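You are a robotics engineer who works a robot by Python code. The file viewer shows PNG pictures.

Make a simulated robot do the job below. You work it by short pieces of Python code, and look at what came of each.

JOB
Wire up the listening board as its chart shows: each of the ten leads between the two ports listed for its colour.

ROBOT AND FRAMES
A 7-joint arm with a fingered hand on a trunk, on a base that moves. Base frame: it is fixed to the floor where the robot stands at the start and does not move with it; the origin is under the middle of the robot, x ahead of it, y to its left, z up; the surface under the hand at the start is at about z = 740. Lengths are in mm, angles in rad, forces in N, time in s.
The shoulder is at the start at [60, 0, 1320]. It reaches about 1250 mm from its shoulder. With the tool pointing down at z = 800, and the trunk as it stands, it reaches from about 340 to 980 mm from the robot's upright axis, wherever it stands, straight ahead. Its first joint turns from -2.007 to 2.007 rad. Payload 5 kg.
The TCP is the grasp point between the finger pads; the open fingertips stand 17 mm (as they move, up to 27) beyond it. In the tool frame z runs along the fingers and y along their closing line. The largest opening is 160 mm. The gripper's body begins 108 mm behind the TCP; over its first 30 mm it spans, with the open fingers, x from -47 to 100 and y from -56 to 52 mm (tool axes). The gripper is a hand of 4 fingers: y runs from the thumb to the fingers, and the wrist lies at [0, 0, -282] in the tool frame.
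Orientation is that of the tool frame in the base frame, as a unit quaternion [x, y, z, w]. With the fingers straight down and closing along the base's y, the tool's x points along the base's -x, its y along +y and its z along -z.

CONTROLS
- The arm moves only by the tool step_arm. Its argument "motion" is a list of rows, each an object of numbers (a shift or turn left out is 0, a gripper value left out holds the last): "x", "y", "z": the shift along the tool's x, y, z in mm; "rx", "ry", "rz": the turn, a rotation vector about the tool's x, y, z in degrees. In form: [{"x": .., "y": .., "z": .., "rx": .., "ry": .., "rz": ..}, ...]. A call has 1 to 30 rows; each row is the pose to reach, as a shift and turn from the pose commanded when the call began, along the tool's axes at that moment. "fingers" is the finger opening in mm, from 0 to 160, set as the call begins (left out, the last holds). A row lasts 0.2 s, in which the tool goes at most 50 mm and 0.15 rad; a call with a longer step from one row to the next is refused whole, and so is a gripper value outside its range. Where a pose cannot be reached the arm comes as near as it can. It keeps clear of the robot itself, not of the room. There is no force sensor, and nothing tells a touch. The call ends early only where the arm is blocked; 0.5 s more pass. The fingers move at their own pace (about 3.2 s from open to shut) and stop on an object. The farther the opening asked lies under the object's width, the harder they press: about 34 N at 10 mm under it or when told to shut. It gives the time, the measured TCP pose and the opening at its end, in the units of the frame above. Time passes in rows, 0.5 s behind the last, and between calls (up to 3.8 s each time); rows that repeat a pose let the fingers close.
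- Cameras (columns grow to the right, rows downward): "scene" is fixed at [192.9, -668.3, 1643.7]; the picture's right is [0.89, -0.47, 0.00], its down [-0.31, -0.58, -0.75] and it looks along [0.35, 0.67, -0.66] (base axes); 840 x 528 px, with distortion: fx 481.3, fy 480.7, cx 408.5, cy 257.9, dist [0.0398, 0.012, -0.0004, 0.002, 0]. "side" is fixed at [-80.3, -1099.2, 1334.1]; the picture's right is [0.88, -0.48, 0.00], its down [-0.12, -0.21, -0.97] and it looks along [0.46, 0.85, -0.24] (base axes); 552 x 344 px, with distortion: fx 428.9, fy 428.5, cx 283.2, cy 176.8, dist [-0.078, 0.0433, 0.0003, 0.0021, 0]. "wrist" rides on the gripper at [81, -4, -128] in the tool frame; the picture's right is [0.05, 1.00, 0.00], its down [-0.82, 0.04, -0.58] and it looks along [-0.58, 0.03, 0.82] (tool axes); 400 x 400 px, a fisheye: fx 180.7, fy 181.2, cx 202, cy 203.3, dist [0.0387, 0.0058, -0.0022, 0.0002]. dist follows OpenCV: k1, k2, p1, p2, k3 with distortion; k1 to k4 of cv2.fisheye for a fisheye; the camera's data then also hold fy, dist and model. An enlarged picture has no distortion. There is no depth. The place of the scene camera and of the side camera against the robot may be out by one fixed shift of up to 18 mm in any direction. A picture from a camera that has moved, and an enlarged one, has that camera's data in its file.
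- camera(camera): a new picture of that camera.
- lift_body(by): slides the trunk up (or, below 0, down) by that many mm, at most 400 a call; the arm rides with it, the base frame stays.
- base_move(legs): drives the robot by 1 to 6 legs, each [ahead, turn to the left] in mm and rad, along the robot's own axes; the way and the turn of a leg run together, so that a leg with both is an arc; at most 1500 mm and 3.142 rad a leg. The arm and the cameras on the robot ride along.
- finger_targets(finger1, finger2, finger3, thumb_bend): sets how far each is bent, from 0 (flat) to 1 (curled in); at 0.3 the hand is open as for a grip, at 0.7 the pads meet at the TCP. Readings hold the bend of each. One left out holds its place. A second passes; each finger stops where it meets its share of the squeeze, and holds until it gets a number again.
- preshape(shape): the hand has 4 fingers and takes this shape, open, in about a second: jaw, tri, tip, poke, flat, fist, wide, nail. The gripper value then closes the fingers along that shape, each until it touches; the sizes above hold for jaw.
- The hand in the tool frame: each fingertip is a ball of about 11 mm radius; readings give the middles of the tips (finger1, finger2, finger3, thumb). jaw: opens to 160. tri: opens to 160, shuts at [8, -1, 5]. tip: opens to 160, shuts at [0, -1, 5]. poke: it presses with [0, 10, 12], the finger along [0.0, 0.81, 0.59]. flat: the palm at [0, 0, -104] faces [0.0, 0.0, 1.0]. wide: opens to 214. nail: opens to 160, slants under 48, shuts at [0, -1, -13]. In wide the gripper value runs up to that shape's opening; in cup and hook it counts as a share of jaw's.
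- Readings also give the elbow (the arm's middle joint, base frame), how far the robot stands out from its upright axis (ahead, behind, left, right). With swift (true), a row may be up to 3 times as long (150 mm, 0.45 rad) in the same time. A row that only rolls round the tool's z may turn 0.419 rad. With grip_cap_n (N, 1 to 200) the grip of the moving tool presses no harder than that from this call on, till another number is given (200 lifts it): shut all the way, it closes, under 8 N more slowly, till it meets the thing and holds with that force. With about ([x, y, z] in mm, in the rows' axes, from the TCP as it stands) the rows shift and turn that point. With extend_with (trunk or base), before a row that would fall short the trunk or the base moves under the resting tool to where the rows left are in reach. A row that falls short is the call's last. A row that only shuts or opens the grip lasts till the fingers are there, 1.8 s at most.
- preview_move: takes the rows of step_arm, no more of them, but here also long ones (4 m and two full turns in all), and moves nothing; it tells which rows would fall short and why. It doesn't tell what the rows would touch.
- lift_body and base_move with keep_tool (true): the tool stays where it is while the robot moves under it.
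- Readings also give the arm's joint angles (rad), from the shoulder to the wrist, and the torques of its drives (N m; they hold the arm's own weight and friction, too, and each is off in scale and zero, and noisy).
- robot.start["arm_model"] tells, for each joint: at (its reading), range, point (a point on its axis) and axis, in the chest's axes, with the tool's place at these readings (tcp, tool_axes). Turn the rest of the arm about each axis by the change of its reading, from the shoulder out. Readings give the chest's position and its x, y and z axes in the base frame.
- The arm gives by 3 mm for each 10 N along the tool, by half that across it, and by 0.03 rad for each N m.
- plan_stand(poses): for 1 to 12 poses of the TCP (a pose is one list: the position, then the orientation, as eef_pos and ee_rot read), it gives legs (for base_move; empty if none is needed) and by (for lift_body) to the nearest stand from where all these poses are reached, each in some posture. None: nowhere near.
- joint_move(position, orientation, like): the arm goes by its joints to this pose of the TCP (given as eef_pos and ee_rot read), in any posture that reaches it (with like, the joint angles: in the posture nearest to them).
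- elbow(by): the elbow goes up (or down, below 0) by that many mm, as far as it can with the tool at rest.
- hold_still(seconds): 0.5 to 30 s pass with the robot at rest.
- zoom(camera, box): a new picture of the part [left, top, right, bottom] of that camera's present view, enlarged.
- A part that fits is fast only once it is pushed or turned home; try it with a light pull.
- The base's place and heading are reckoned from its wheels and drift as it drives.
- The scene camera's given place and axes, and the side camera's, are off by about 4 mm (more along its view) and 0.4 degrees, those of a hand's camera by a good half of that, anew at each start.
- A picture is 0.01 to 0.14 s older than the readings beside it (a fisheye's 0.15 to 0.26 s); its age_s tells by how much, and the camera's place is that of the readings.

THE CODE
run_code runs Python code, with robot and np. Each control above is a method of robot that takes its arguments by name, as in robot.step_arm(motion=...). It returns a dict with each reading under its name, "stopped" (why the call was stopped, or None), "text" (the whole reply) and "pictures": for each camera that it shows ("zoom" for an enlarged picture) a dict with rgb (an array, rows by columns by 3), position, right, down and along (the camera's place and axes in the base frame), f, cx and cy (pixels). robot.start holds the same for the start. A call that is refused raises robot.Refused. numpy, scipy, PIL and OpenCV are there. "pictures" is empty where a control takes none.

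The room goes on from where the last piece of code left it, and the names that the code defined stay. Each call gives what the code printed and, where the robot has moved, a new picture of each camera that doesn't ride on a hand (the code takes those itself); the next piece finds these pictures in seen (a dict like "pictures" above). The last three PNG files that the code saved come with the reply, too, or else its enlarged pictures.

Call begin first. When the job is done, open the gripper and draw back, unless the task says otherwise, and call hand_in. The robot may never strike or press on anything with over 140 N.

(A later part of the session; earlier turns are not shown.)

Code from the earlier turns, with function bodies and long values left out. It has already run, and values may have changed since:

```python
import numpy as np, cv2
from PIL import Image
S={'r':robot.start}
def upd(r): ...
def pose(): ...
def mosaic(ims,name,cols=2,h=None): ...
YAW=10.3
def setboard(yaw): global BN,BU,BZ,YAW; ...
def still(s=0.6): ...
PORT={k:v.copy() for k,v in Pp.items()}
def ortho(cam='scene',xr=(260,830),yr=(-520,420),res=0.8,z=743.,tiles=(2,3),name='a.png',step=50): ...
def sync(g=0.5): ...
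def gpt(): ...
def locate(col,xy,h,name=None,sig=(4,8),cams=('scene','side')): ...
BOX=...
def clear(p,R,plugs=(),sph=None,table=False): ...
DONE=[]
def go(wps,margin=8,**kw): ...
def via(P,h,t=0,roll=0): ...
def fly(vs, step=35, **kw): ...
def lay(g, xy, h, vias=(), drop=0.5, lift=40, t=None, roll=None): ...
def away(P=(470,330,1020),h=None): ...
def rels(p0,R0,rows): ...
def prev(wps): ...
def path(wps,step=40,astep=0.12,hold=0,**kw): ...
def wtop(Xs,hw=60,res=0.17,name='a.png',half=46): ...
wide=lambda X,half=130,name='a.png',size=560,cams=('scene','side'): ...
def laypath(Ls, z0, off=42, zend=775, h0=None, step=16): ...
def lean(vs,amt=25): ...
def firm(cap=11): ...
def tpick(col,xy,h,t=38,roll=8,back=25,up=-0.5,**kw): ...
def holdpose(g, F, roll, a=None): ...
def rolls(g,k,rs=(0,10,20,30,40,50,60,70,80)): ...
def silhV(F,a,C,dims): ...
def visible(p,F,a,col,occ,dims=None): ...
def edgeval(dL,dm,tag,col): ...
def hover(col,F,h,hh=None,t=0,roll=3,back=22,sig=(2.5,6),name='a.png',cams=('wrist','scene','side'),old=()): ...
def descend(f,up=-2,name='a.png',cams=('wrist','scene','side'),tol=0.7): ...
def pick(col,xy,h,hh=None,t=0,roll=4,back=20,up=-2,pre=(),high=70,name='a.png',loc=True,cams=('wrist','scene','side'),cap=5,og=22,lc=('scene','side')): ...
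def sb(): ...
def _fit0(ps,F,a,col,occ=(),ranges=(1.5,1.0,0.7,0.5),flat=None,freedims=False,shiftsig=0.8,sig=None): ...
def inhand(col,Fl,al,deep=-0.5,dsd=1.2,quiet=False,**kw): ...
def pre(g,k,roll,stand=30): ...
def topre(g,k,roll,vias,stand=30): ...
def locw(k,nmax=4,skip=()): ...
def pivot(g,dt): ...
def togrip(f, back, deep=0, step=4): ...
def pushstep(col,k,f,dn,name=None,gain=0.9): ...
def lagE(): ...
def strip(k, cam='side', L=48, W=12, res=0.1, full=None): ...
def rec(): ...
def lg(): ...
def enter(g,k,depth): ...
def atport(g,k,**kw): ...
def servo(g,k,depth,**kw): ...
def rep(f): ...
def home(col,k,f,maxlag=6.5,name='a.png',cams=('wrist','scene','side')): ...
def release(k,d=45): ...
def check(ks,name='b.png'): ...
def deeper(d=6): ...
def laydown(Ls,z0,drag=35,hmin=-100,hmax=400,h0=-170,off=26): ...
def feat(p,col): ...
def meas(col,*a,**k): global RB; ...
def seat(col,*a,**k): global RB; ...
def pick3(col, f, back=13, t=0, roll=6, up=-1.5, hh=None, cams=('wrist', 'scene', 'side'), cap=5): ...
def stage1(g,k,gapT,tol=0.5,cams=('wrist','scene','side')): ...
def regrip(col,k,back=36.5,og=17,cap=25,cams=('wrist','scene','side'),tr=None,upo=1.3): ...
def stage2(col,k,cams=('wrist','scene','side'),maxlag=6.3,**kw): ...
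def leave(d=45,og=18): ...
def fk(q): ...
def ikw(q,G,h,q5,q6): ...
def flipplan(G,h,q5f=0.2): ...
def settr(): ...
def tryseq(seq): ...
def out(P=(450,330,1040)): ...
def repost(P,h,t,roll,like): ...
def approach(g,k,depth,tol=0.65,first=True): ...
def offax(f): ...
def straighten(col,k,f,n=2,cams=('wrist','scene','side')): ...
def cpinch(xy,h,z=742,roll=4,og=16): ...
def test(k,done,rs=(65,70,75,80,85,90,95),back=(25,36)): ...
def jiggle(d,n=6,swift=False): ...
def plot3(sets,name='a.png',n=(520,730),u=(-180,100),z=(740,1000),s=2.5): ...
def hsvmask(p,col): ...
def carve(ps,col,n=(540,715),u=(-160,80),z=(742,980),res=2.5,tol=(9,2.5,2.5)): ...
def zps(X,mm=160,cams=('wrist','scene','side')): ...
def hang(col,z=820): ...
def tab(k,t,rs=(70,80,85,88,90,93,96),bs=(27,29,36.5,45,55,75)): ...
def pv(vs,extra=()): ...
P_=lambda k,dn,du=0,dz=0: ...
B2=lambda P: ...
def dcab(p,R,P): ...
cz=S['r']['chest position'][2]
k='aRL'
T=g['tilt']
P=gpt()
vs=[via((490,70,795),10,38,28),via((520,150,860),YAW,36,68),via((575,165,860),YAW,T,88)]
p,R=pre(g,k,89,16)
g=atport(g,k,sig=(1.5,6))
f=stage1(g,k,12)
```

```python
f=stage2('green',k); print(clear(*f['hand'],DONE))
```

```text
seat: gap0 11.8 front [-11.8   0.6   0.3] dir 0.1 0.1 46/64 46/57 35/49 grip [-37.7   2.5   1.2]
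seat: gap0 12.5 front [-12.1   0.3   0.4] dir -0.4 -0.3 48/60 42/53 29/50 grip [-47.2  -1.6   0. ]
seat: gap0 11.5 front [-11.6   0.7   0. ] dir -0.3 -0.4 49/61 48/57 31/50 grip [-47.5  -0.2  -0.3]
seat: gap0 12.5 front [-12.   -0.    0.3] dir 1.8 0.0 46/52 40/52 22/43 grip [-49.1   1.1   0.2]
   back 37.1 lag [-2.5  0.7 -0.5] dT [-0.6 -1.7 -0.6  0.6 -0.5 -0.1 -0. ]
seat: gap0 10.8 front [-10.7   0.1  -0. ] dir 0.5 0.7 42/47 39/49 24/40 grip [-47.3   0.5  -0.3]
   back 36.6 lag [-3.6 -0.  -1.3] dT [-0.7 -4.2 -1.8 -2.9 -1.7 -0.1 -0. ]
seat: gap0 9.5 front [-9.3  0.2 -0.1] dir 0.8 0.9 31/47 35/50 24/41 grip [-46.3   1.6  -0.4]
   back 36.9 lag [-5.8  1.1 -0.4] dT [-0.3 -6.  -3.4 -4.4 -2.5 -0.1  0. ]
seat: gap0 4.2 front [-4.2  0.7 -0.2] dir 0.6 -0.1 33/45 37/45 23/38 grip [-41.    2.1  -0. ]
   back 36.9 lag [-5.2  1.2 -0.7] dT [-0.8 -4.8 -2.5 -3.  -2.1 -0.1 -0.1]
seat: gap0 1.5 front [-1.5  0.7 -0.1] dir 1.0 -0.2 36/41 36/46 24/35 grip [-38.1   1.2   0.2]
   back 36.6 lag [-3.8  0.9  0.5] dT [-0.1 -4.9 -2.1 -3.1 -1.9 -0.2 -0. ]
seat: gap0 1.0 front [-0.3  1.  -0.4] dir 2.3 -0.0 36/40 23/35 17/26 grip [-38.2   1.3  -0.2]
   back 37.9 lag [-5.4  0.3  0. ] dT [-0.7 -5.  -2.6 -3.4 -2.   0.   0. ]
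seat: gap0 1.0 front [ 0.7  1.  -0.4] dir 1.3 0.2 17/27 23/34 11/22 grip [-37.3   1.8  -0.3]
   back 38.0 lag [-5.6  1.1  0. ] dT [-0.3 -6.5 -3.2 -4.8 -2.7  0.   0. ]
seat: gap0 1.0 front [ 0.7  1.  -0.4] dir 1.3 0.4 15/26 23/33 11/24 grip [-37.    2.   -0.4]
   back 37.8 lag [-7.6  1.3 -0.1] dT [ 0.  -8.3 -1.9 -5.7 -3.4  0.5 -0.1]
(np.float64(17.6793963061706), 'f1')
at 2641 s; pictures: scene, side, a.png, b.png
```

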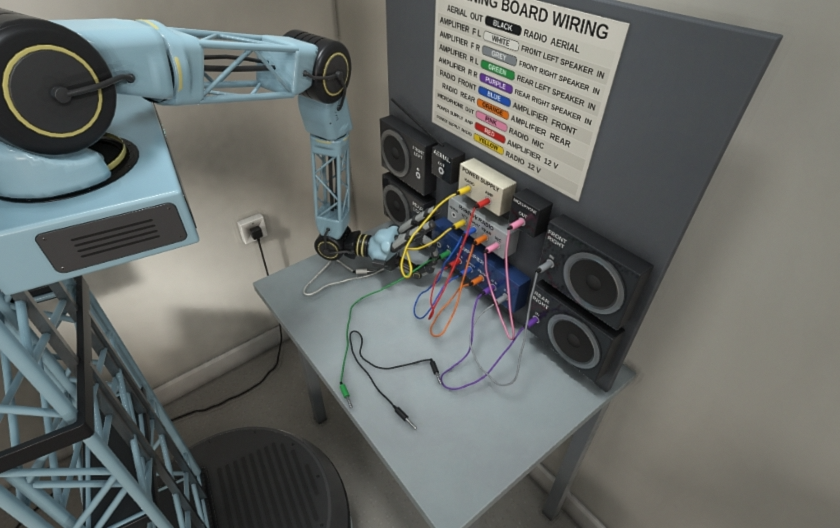

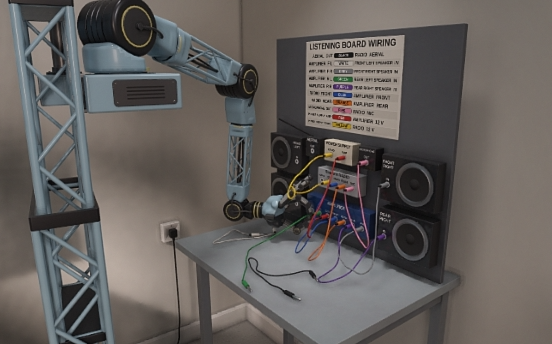

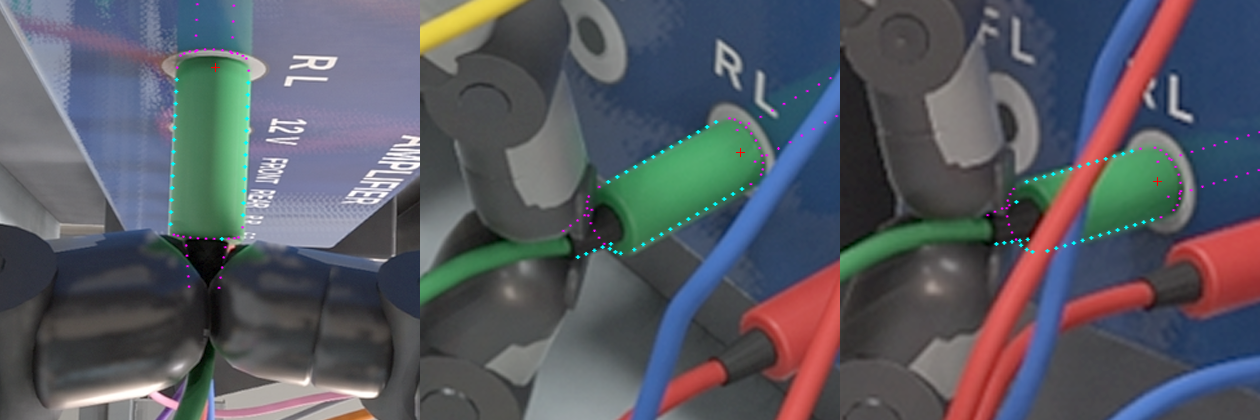

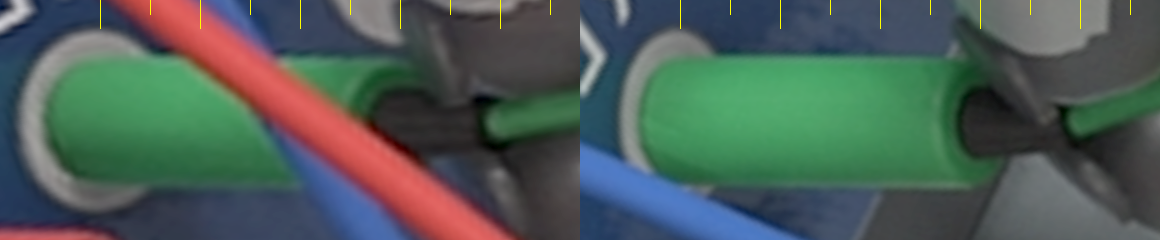

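```python
release(k); out((440,280,1040)); check(['aRL','a12'],'b.png'); ortho(yr=(-450,470),name='a.png')
f=locate('green',(335,-82),-92,name='c.png'); print(f['F'],f['h'],f['q'])
```

```text
[501.4, 54.9, 1669.5] [-0.054, 1.04, 0.812, 2.278, 1.489, -0.922, 0.592]
[337.1 -89.4 746.1] -92.61636435115224 ['66/77', '59/72']
at 2653 s; pictures: scene, side, b.png, a.png, c.png
```

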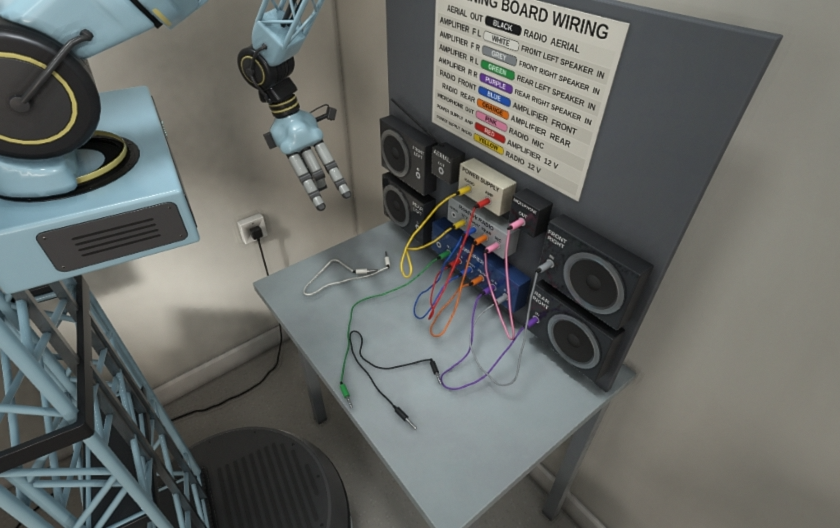

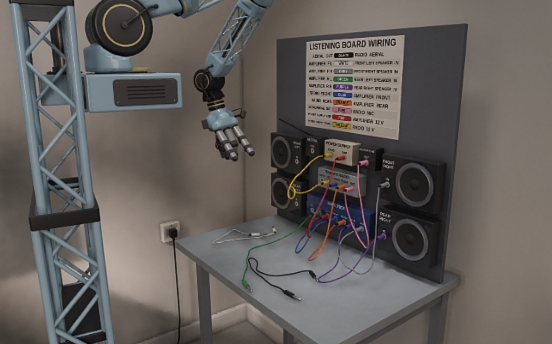

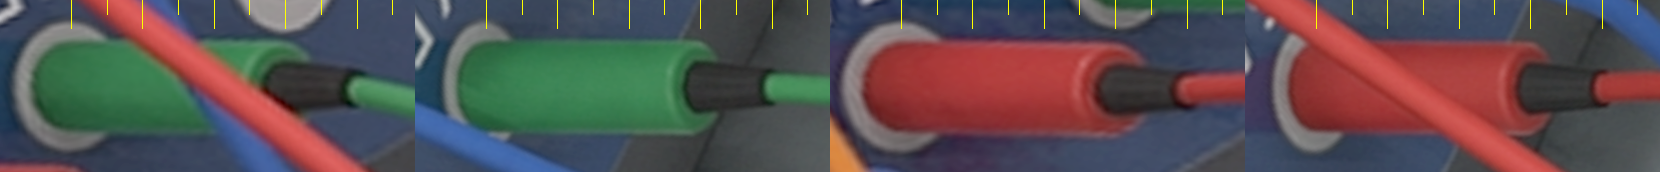

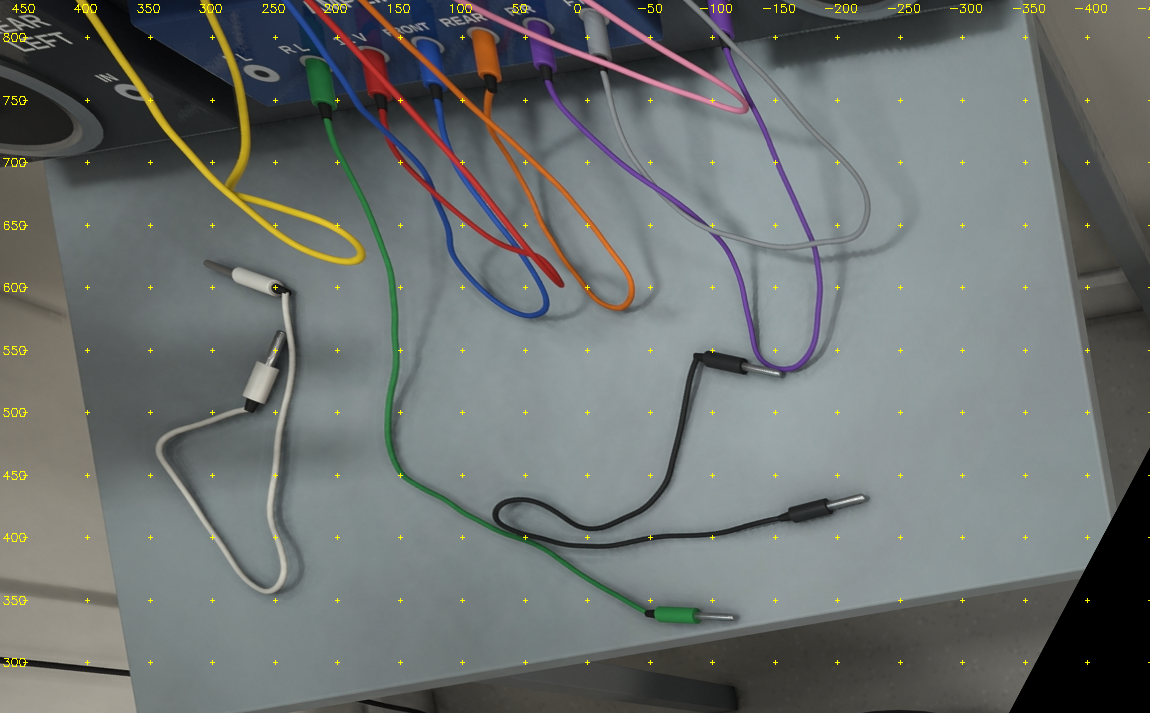

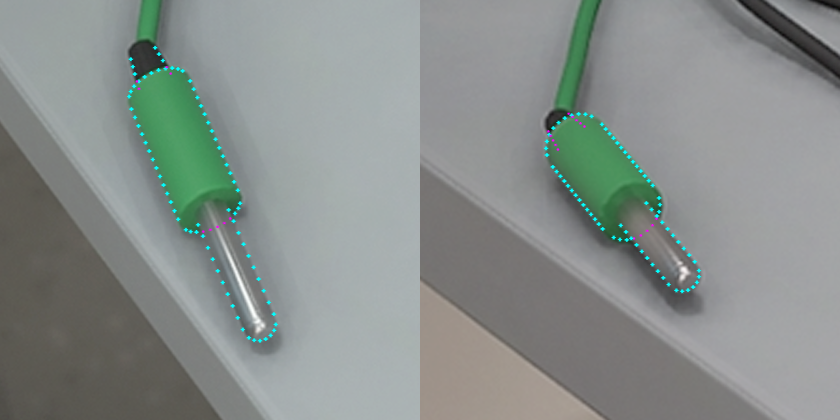

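```python
k='aFL'
f=locate('white',(540,254),-25,name='b.png',cams=('wrist','scene','side')); print(f['F'],f['h'],f['q'])
g=tpick('white',f['F'][:2],f['h'],back=25,roll=9,t=39,pre=[via((470,285,900),-22,38,9)]); print(g['txt'],S['r']['joint angles'],S['r']['elbow'])
T=g['tilt']; tab(k,T,rs=(70,75,80,85))
```

```text
[537.1 252.8 746.1] -22.752105540842784 ['49/87', '72/87', '65/87']
white F [537.2 252.8 746. ] h -23.4 e 0.0 q ['60/86', '53/87'] sh [] sd [0.1 0.2 0.1 0.5 0.2]
white F [537.1 252.7 746. ] h -22.6 e 0.0 q ['58/82', '51/87', '47/87'] sh [1.1 0.5 0. ] sd [0.1 0.2 0.1 0.2 0.1]
descend  [0.5 1.7 1.5] 59/85 [-0.5  0.2  1.7] 58/85 [-0.3  0.2  0.8] 62/85
t 2665.4 [0.09, 0.74, 0.1, 0.59] [[116, -9], [11, -10], [115, -8], [-18, -13]]
inhand: back 26.5 deep -0.1 lat -1.1 tilt 38.5 yaw 2.5 q 47/63 38/59 9/22 F [537.6 253.1 756.2]
t 2668.5 [0.0, 0.74, 0.01, 0.59] [[126, -17], [11, -10], [125, -15], [-18, -13]]
inhand: back 26.5 deep -0.1 lat -1.1 tilt 38.4 yaw 2.2 q 47/63 35/60 7/25 F [537.5 253.  756.3]
back 26.5 deep -0.1 lat -1.1 tilt 38.4 yaw 2.2 q 47/63 35/60 7/25 [-0.384, 1.606, 0.456, 1.806, 1.031, -1.218, 1.299] [515.0, 201.0, 1380.9]
70 ['6 f1', '8 f1', '14 f1', '22 f1', '31 f1', '41 f2']
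75 ['15 f1', '16 f1', '21 f1', '27 f1', '35 f2', '42 thumb']
80 ['20 cam', '22 cam', '30 cam', '35 f1', '36 f2', '37 thumb']
85 ['20 cam', '22 cam', '30 cam', '33 thumb', '33 thumb', '33 thumb']
at 2669 s; pictures: scene, side, b.png, a.png
```

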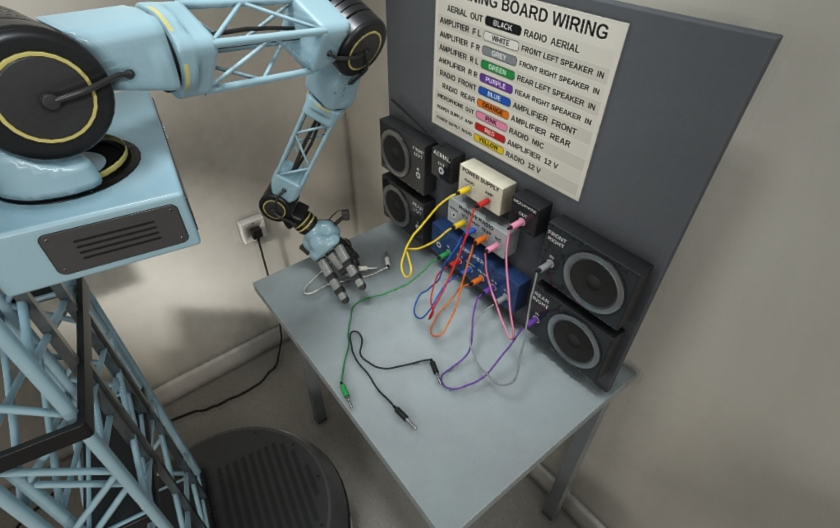

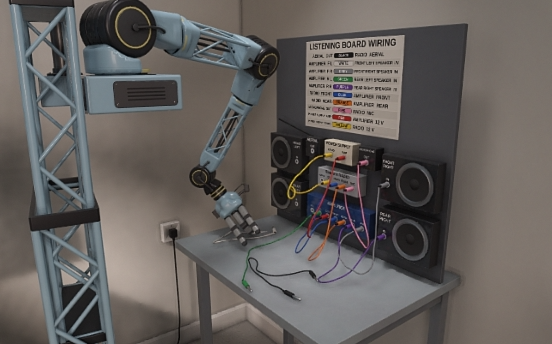

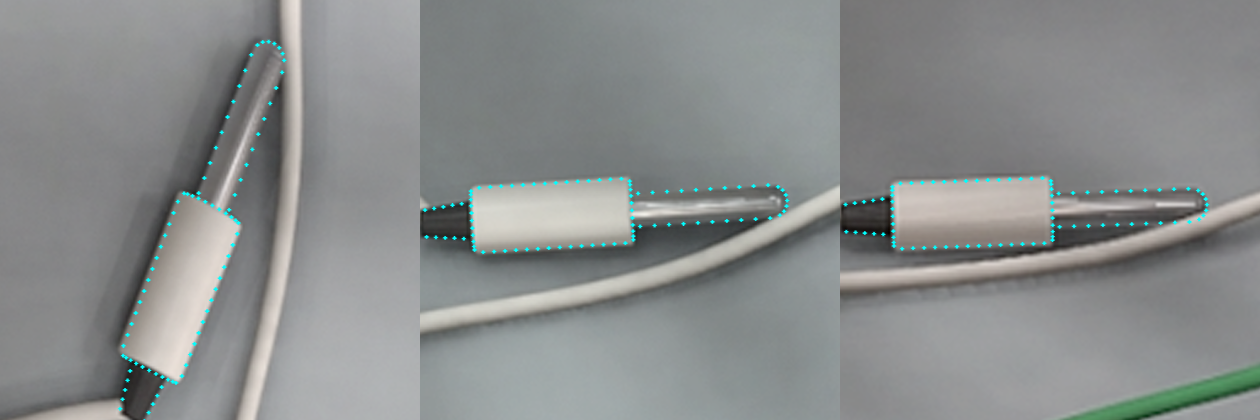

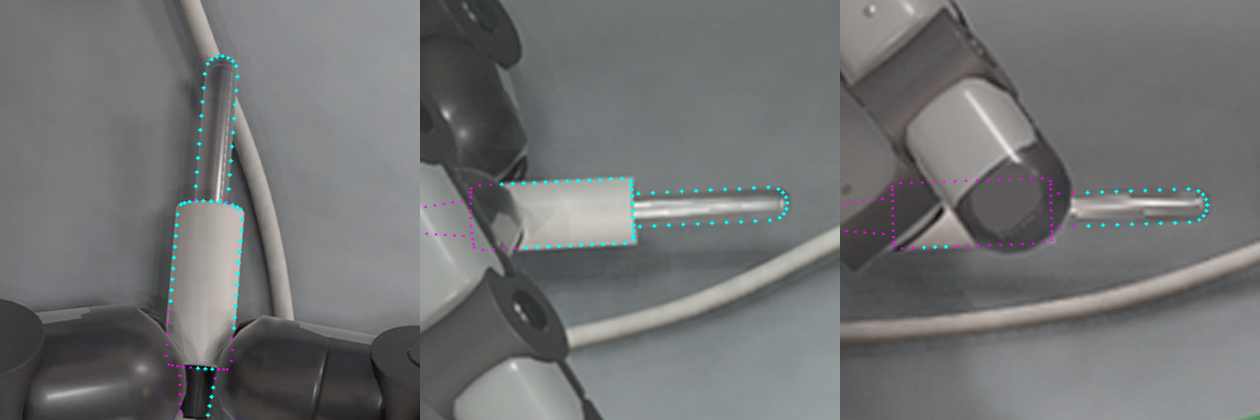

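```python
vs=[via((520,255,810),-10,T,30),via((555,205,850),YAW,T,66)]
p,R=pre(g,k,77,16); print(pv(vs,[(p+BU*15-BN*15,R),(p,R),pre(g,k,77,-28)]))
fly(vs,step=14); go([(p+BU*15-BN*15,R),(p,R)],step=10); S['tr']=(T,77); S['h']=YAW; still(); sync(1)
g=atport(g,k,sig=(1.5,6)); wide(PORT[k]-BN*150-BZ*30+BU*40,half=210,size=600,name='b.png'); print(S['r']['elbow'],S['r']['joint angles'])
```

```text
every row is in reach
tip [-15.7   2.7   2.3] front [-45.4   1.7   2.6] dir u 1.9 z -0.6 | back 26.9 deep -1.1 lat -1.0 tilt 36.9 yaw 1.5 q 49/61 40/63 54/67 ['aFL', 'rAer', 0.01]
[467.1, 289.3, 1366.9] [-0.609, 1.63, 0.115, 1.618, 1.309, -1.504, 0.187]
at 2675 s; pictures: scene, side, a.png, b.png
```

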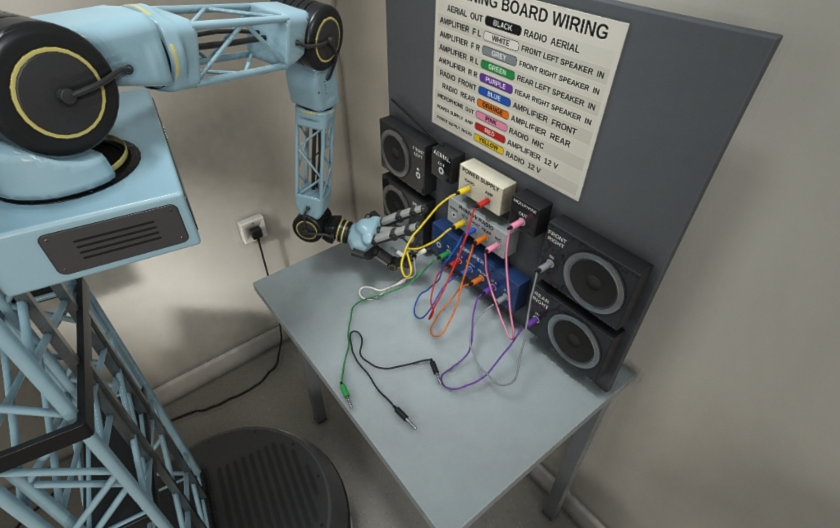

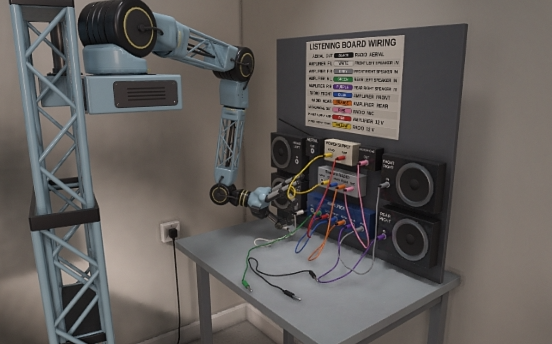

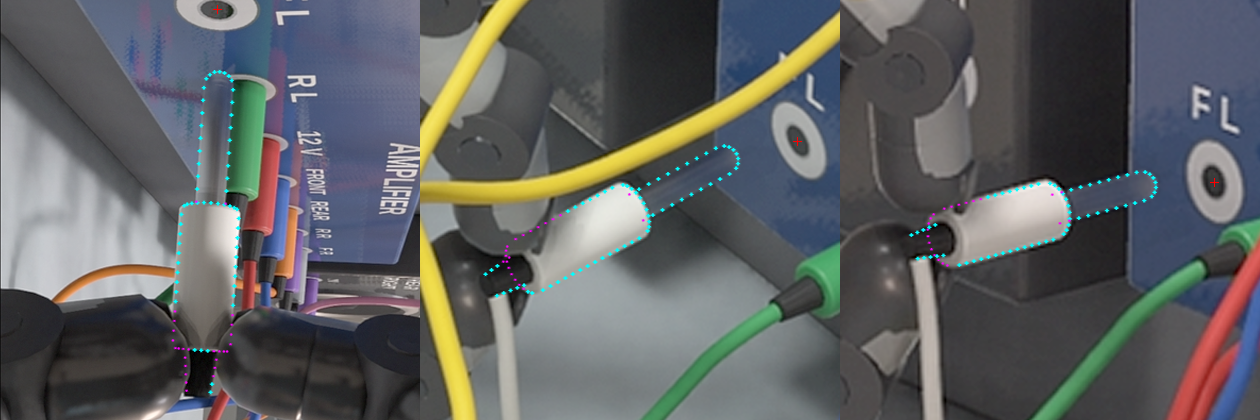

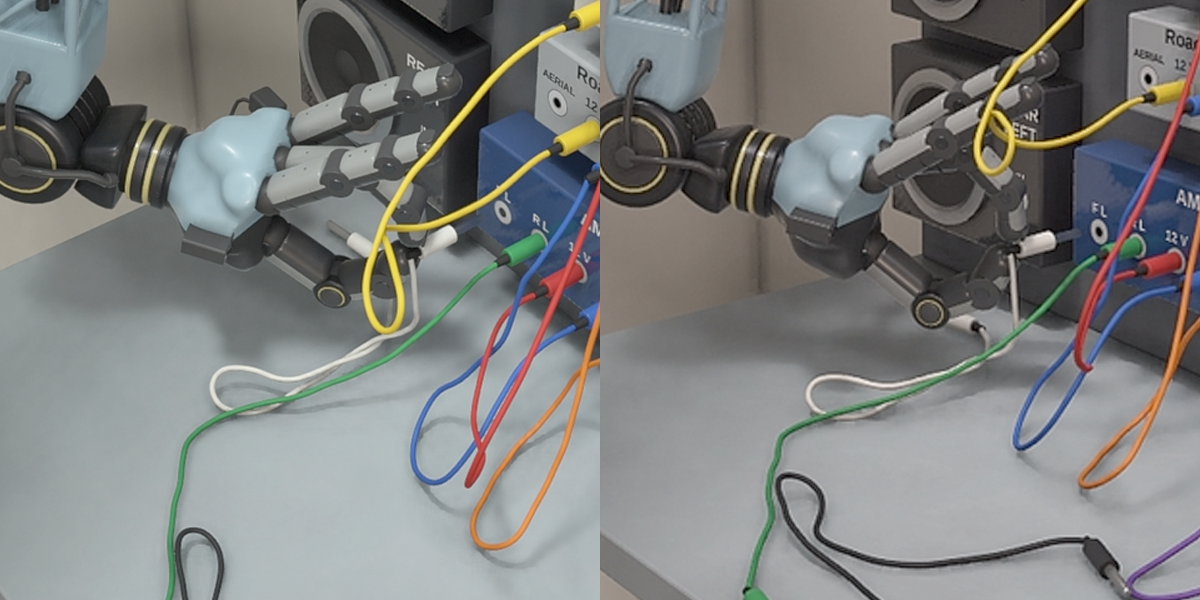

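```python
f=stage1(g,k,12); rep(f); print(clear(*f['hand'],DONE)); mosaic([strip(k,'side'),strip(k,'scene')],'b.png',2)
```

```text
tip [-3.9  1.   0.4] front [-33.6   0.6   0.3] dir u 0.7 z 0.2 | back 26.8 deep -1.3 lat -1.0 tilt 36.4 yaw 1.4 q 47/60 53/70 47/69 ['RLs', 'rAer', 0.01]
tip [-1.7  0.6  0.1] front [-31.4   0.4   0. ] dir u 0.5 z 0.2 | back 26.8 deep -1.2 lat -1.1 tilt 36.5 yaw 1.5 q 52/61 51/69 49/71 ['RLs', 'rAer', 0.01]
tip [ 2.5  0.9 -0.4] front [-27.2   0.7  -0.5] dir u 0.4 z 0.2 | back 26.7 deep -1.1 lat -1.1 tilt 36.7 yaw 1.5 q 41/53 42/56 42/59 ['RLs', 'rAer', 0.01]
lag [1.2 0.3 0.7]
tip [ 9.5  0.4 -0.1] front [-20.2   0.    0.2] dir u 0.6 z -0.6 | back 26.7 deep -1.7 lat -0.7 tilt 36.6 yaw 0.7 q 34/47 35/57 37/57 ['RLs', 'rAer', 0.01]
seat: gap0 19.2 front [-19.8   0.4  -0.2] dir 0.6 -0.2 36/48 37/55 36/56 grip [-46.8   2.1   1.2]
seat: gap0 18.5 front [-18.   -0.1   0. ] dir 0.8 -0.5 35/45 38/52 36/52 grip [-44.7   0.3   1.3]
   back 26.6 lag [-0.5 -0.2  0.6] dT [-0.6 -2.5  0.2 -3.1 -0.9 -0.2  0. ]
seat: gap0 14.5 front [-14.8   0.1  -0.2] dir 0.7 -0.2 36/43 36/50 32/50 grip [-41.5   0.7   1.1]
   back 26.7 lag [-0.4 -0.   0.6] dT [ 0.1 -1.7 -1.7 -3.  -0.8 -0.1 -0. ]
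seat: gap0 12.2 front [-12.1   0.   -0.1] dir 0.2 -0.1 32/41 32/46 29/46 grip [-38.5  -0.4   1. ]
   back 26.4 lag [-1.  -1.3 -0. ] dT [-0.1 -2.7 -0.2 -3.5 -0.9  0.   0. ]
   back 26.4 lag [-1.  -1.3 -0. ] dT [-0.1 -2.7 -0.2 -3.5 -0.9  0.   0. ]
(np.float64(22.6263401289633), 'f1')
at 2688 s; pictures: scene, side, a.png, b.png
```

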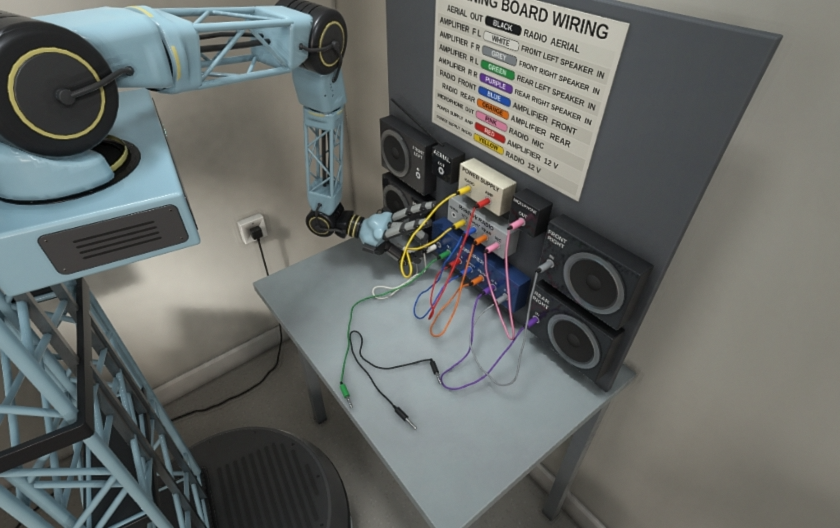

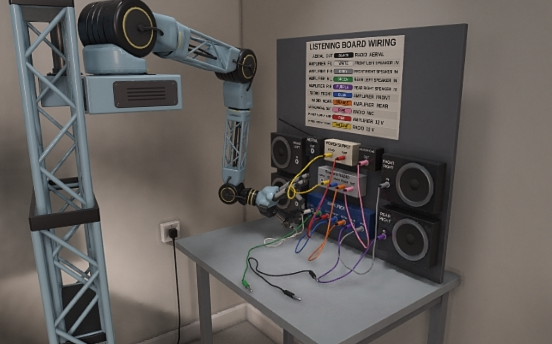

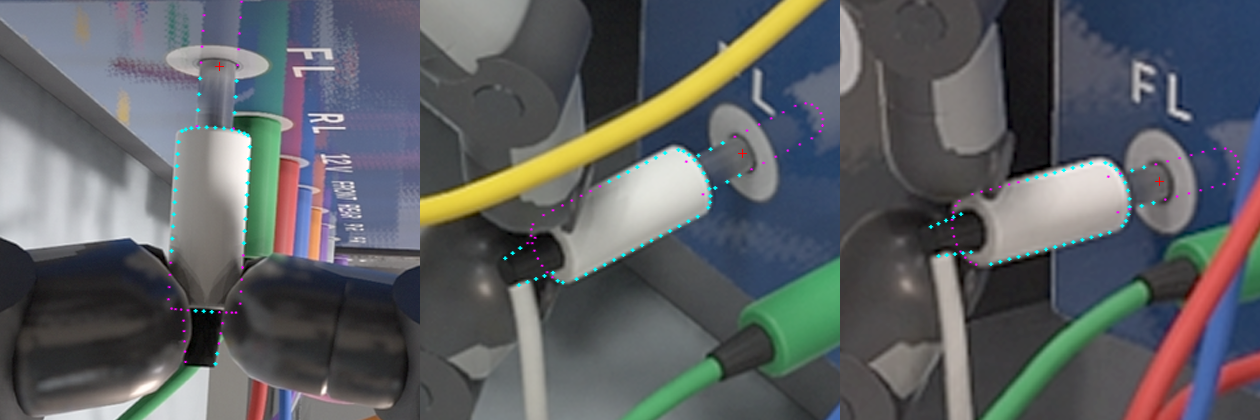

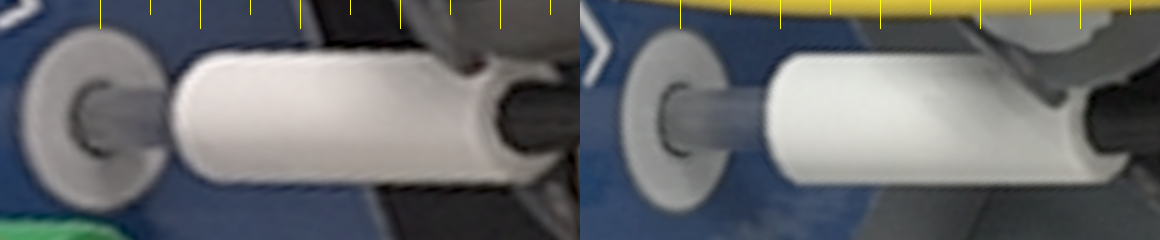

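```python
f=stage2('white',k); print(clear(*f['hand'],DONE))
```

```text
seat: gap0 12.5 front [-12.4  -0.3   0.1] dir 0.2 0.7 40/62 36/57 33/57 grip [-38.    1.4   1.7]
seat: gap0 11.5 front [-12.2  -0.   -0.2] dir 0.0 1.2 36/63 33/55 38/58 grip [-48.4  -1.    0.2]
seat: gap0 12.8 front [-12.5  -0.9   0.1] dir 0.9 1.5 29/49 35/51 32/51 grip [-49.5  -0.5   0.6]
   back 37.0 lag [-1.8  0.3 -0.9] dT [ 0.7  0.4 -0.1 -1.  -0.2 -0.   0.2]
seat: gap0 12.2 front [-12.3  -0.3   0.1] dir -0.3 0.8 28/45 37/53 35/52 grip [-49.7   1.8   1.4]
seat: gap0 10.8 front [-10.7  -0.2  -0.2] dir 0.9 1.0 29/45 43/52 34/50 grip [-47.8   0.6   0.8]
   back 37.0 lag [-3.   0.2 -0.5] dT [-1.1 -3.1 -1.5 -3.8 -1.2 -0.4  0. ]
seat: gap0 10.5 front [-10.1  -0.7   0.2] dir 1.2 0.9 26/45 35/49 34/49 grip [-47.1  -0.    1.1]
   back 37.0 lag [-5.6  0.  -1.8] dT [ 0.5 -5.5 -3.2 -5.  -2.4 -0.4  0. ]
seat: gap0 6.0 front [-5.6 -0.1  0.1] dir 1.3 1.1 24/45 31/47 33/47 grip [-42.5   0.5   0.8]
   back 36.9 lag [-5.3 -0.8 -1.5] dT [ 0.5 -4.7 -2.1 -3.7 -1.9 -0.4  0.2]
seat: gap0 4.8 front [-4.5  0.  -0.1] dir 1.0 1.2 24/41 33/46 28/47 grip [-41.5   1.    0.6]
   back 37.0 lag [-6.8 -1.1 -1.2] dT [ 0.3 -6.1 -3.  -6.  -2.5 -0.1  0. ]
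seat: gap0 1.0 front [ 0.8  0.8 -0.5] dir 1.5 0.5 22/28 21/34 18/35 grip [-37.1   0.9  -0.2]
   back 37.9 lag [-4.1 -0.4 -1.6] dT [-0.1 -5.4 -1.6 -5.6 -2.  -0.3  0. ]
seat: gap0 1.0 front [ 0.6  1.1 -0.5] dir 0.6 -0.2 20/28 19/33 16/34 grip [-37.2   1.9   0.2]
   back 37.8 lag [-6.4 -0.2 -0.1] dT [ 0.2 -8.5 -3.2 -6.5 -2.9 -0.9  0. ]
(np.float64(26.454455067979865), 'f1')
at 2707 s; pictures: scene, side, a.png, b.png
```

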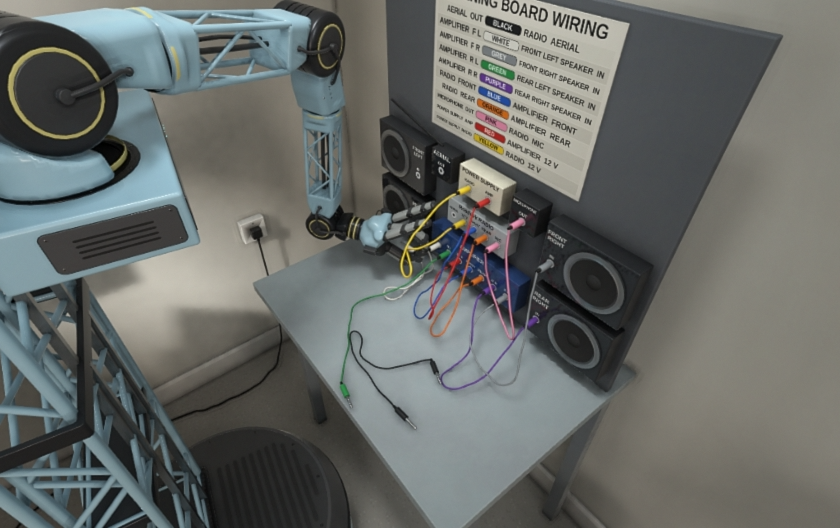

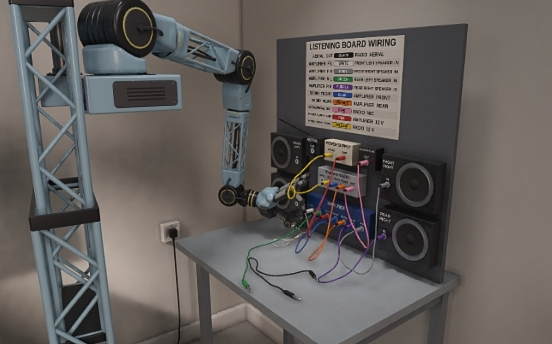

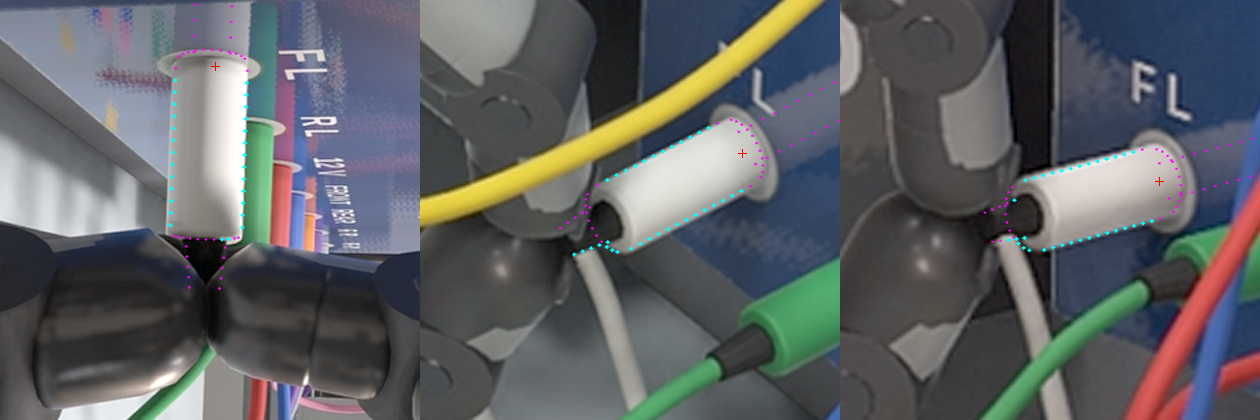

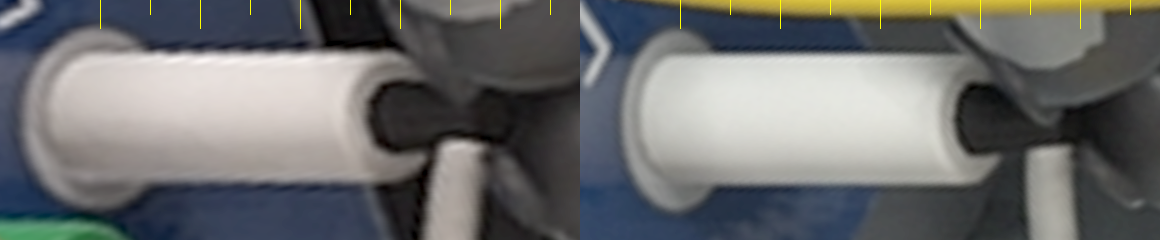

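```python
release(k); out((470,280,1020)); check(['aFL','aRL'],'b.png'); ortho(yr=(-450,470),name='c.png')
wide((650,230,770),half=130,size=620,cams=('wrist','scene','side'))
```

```text
[500.5, 77.6, 1666.5] [-0.105, 1.037, 0.721, 2.206, 1.515, -0.848, 0.536]
at 2719 s; pictures: scene, side, b.png, c.png, a.png
```

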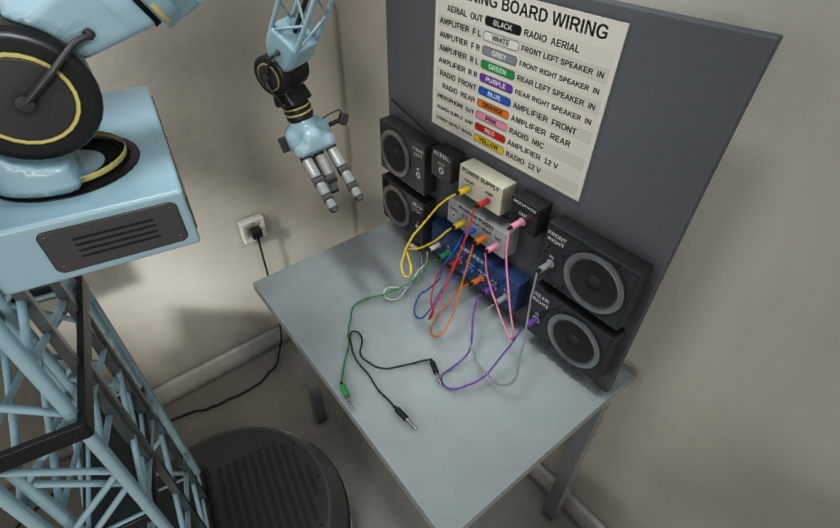

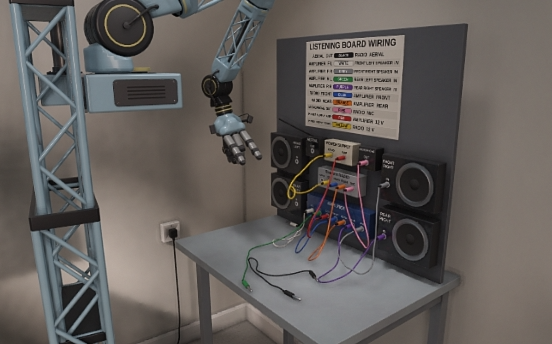

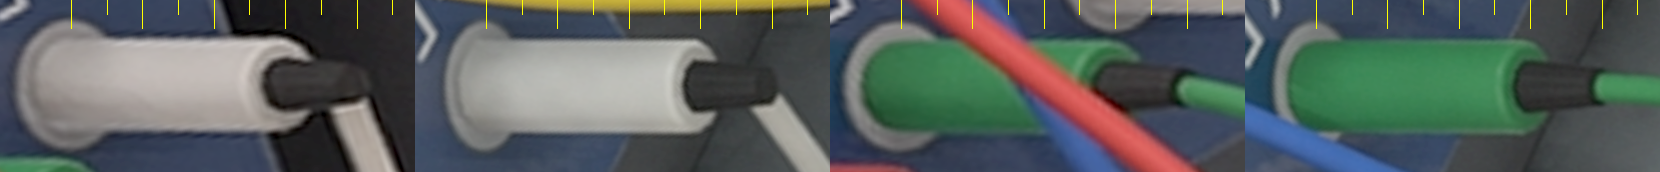

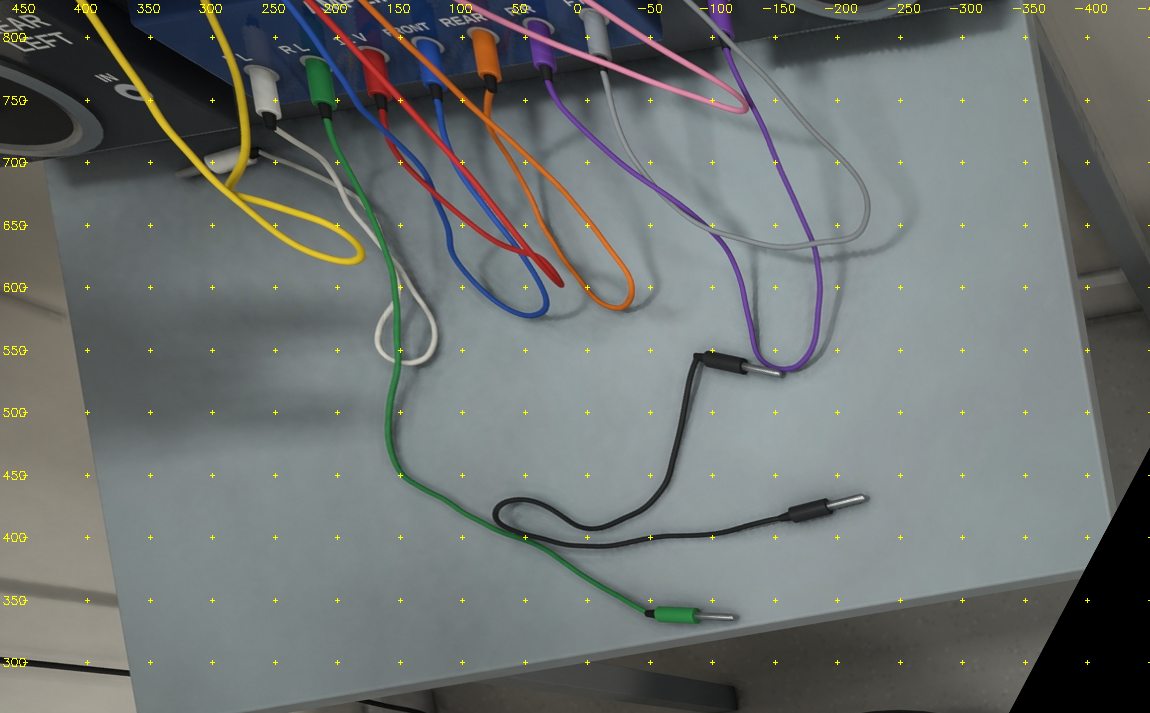

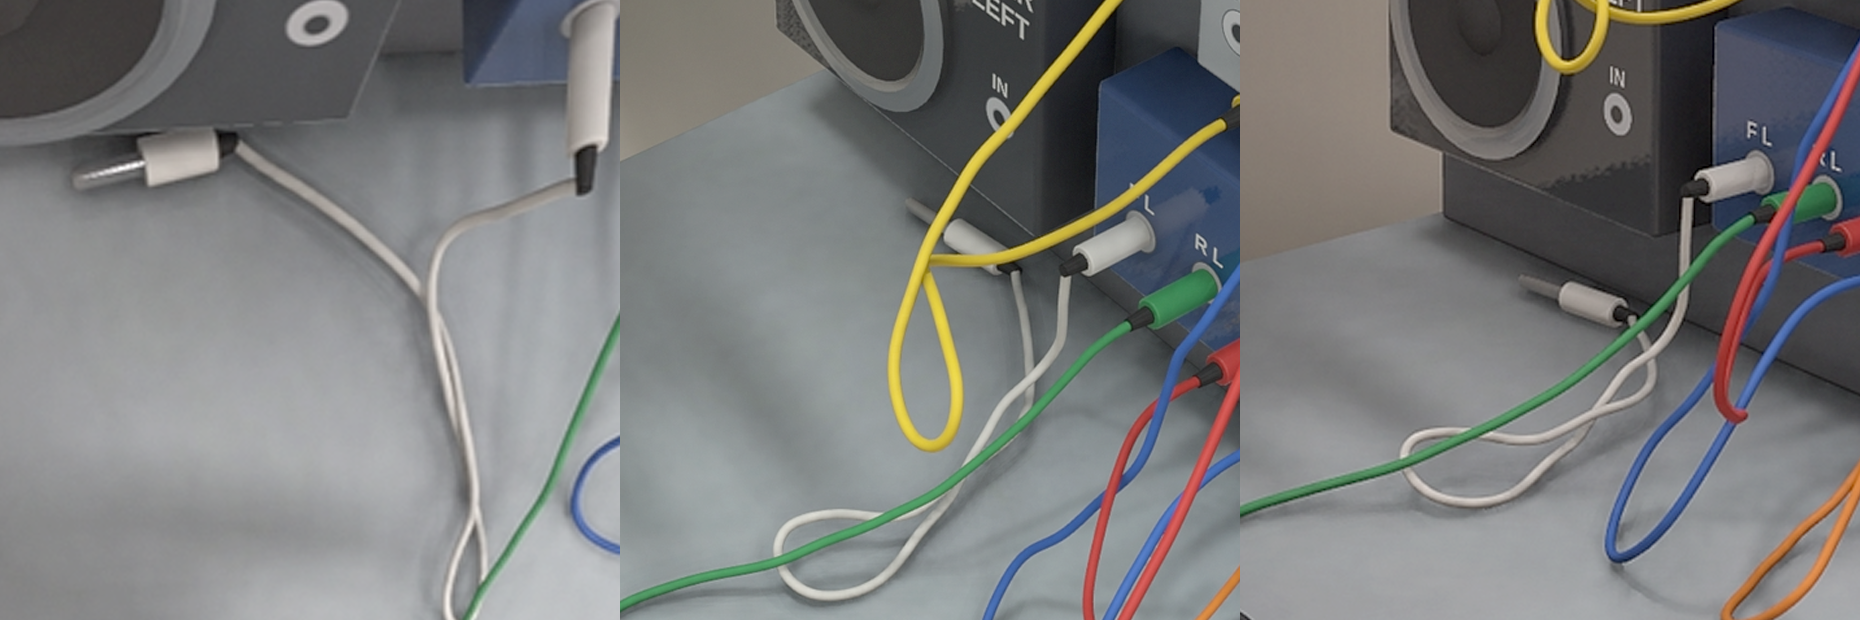

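```python
fly([via((520,230,930),0,20,25)],step=25); still(); sync(1)
X0=np.array((620,185,770.)); ps=zps(X0,120); ims=[]
for p in ps:
    im=p['rgb']; s=700/im.shape[0]; ims.append(cv2.resize(im,None,fx=s,fy=s,interpolation=cv2.INTER_CUBIC))
Image.fromarray(ims[0]).save('a.png'); Image.fromarray(ims[1]).save('b.png'); Image.fromarray(ims[2]).save('c.png'); print([i.shape for i in ims],[p['rgb'].shape for p in ps]); print(BOX)
```

```text
[(700, 700, 3), (700, 1118, 3), (700, 1114, 3)] [(400, 400, 3), (526, 840, 3), (347, 552, 3)]
[(-229, 65, 812, 902), (-176, 11, 941, 1011), (-146, -19, 1041, 1111), (8, 76, 1041, 1111), (-240, -174, 1041, 1111), (103, 289, 797, 937), (103, 289, 962, 1100), (-454, -268, 797, 937), (-454, -268, 962, 1100)]
at 2721 s; pictures: scene, side, a.png, b.png, c.png
```

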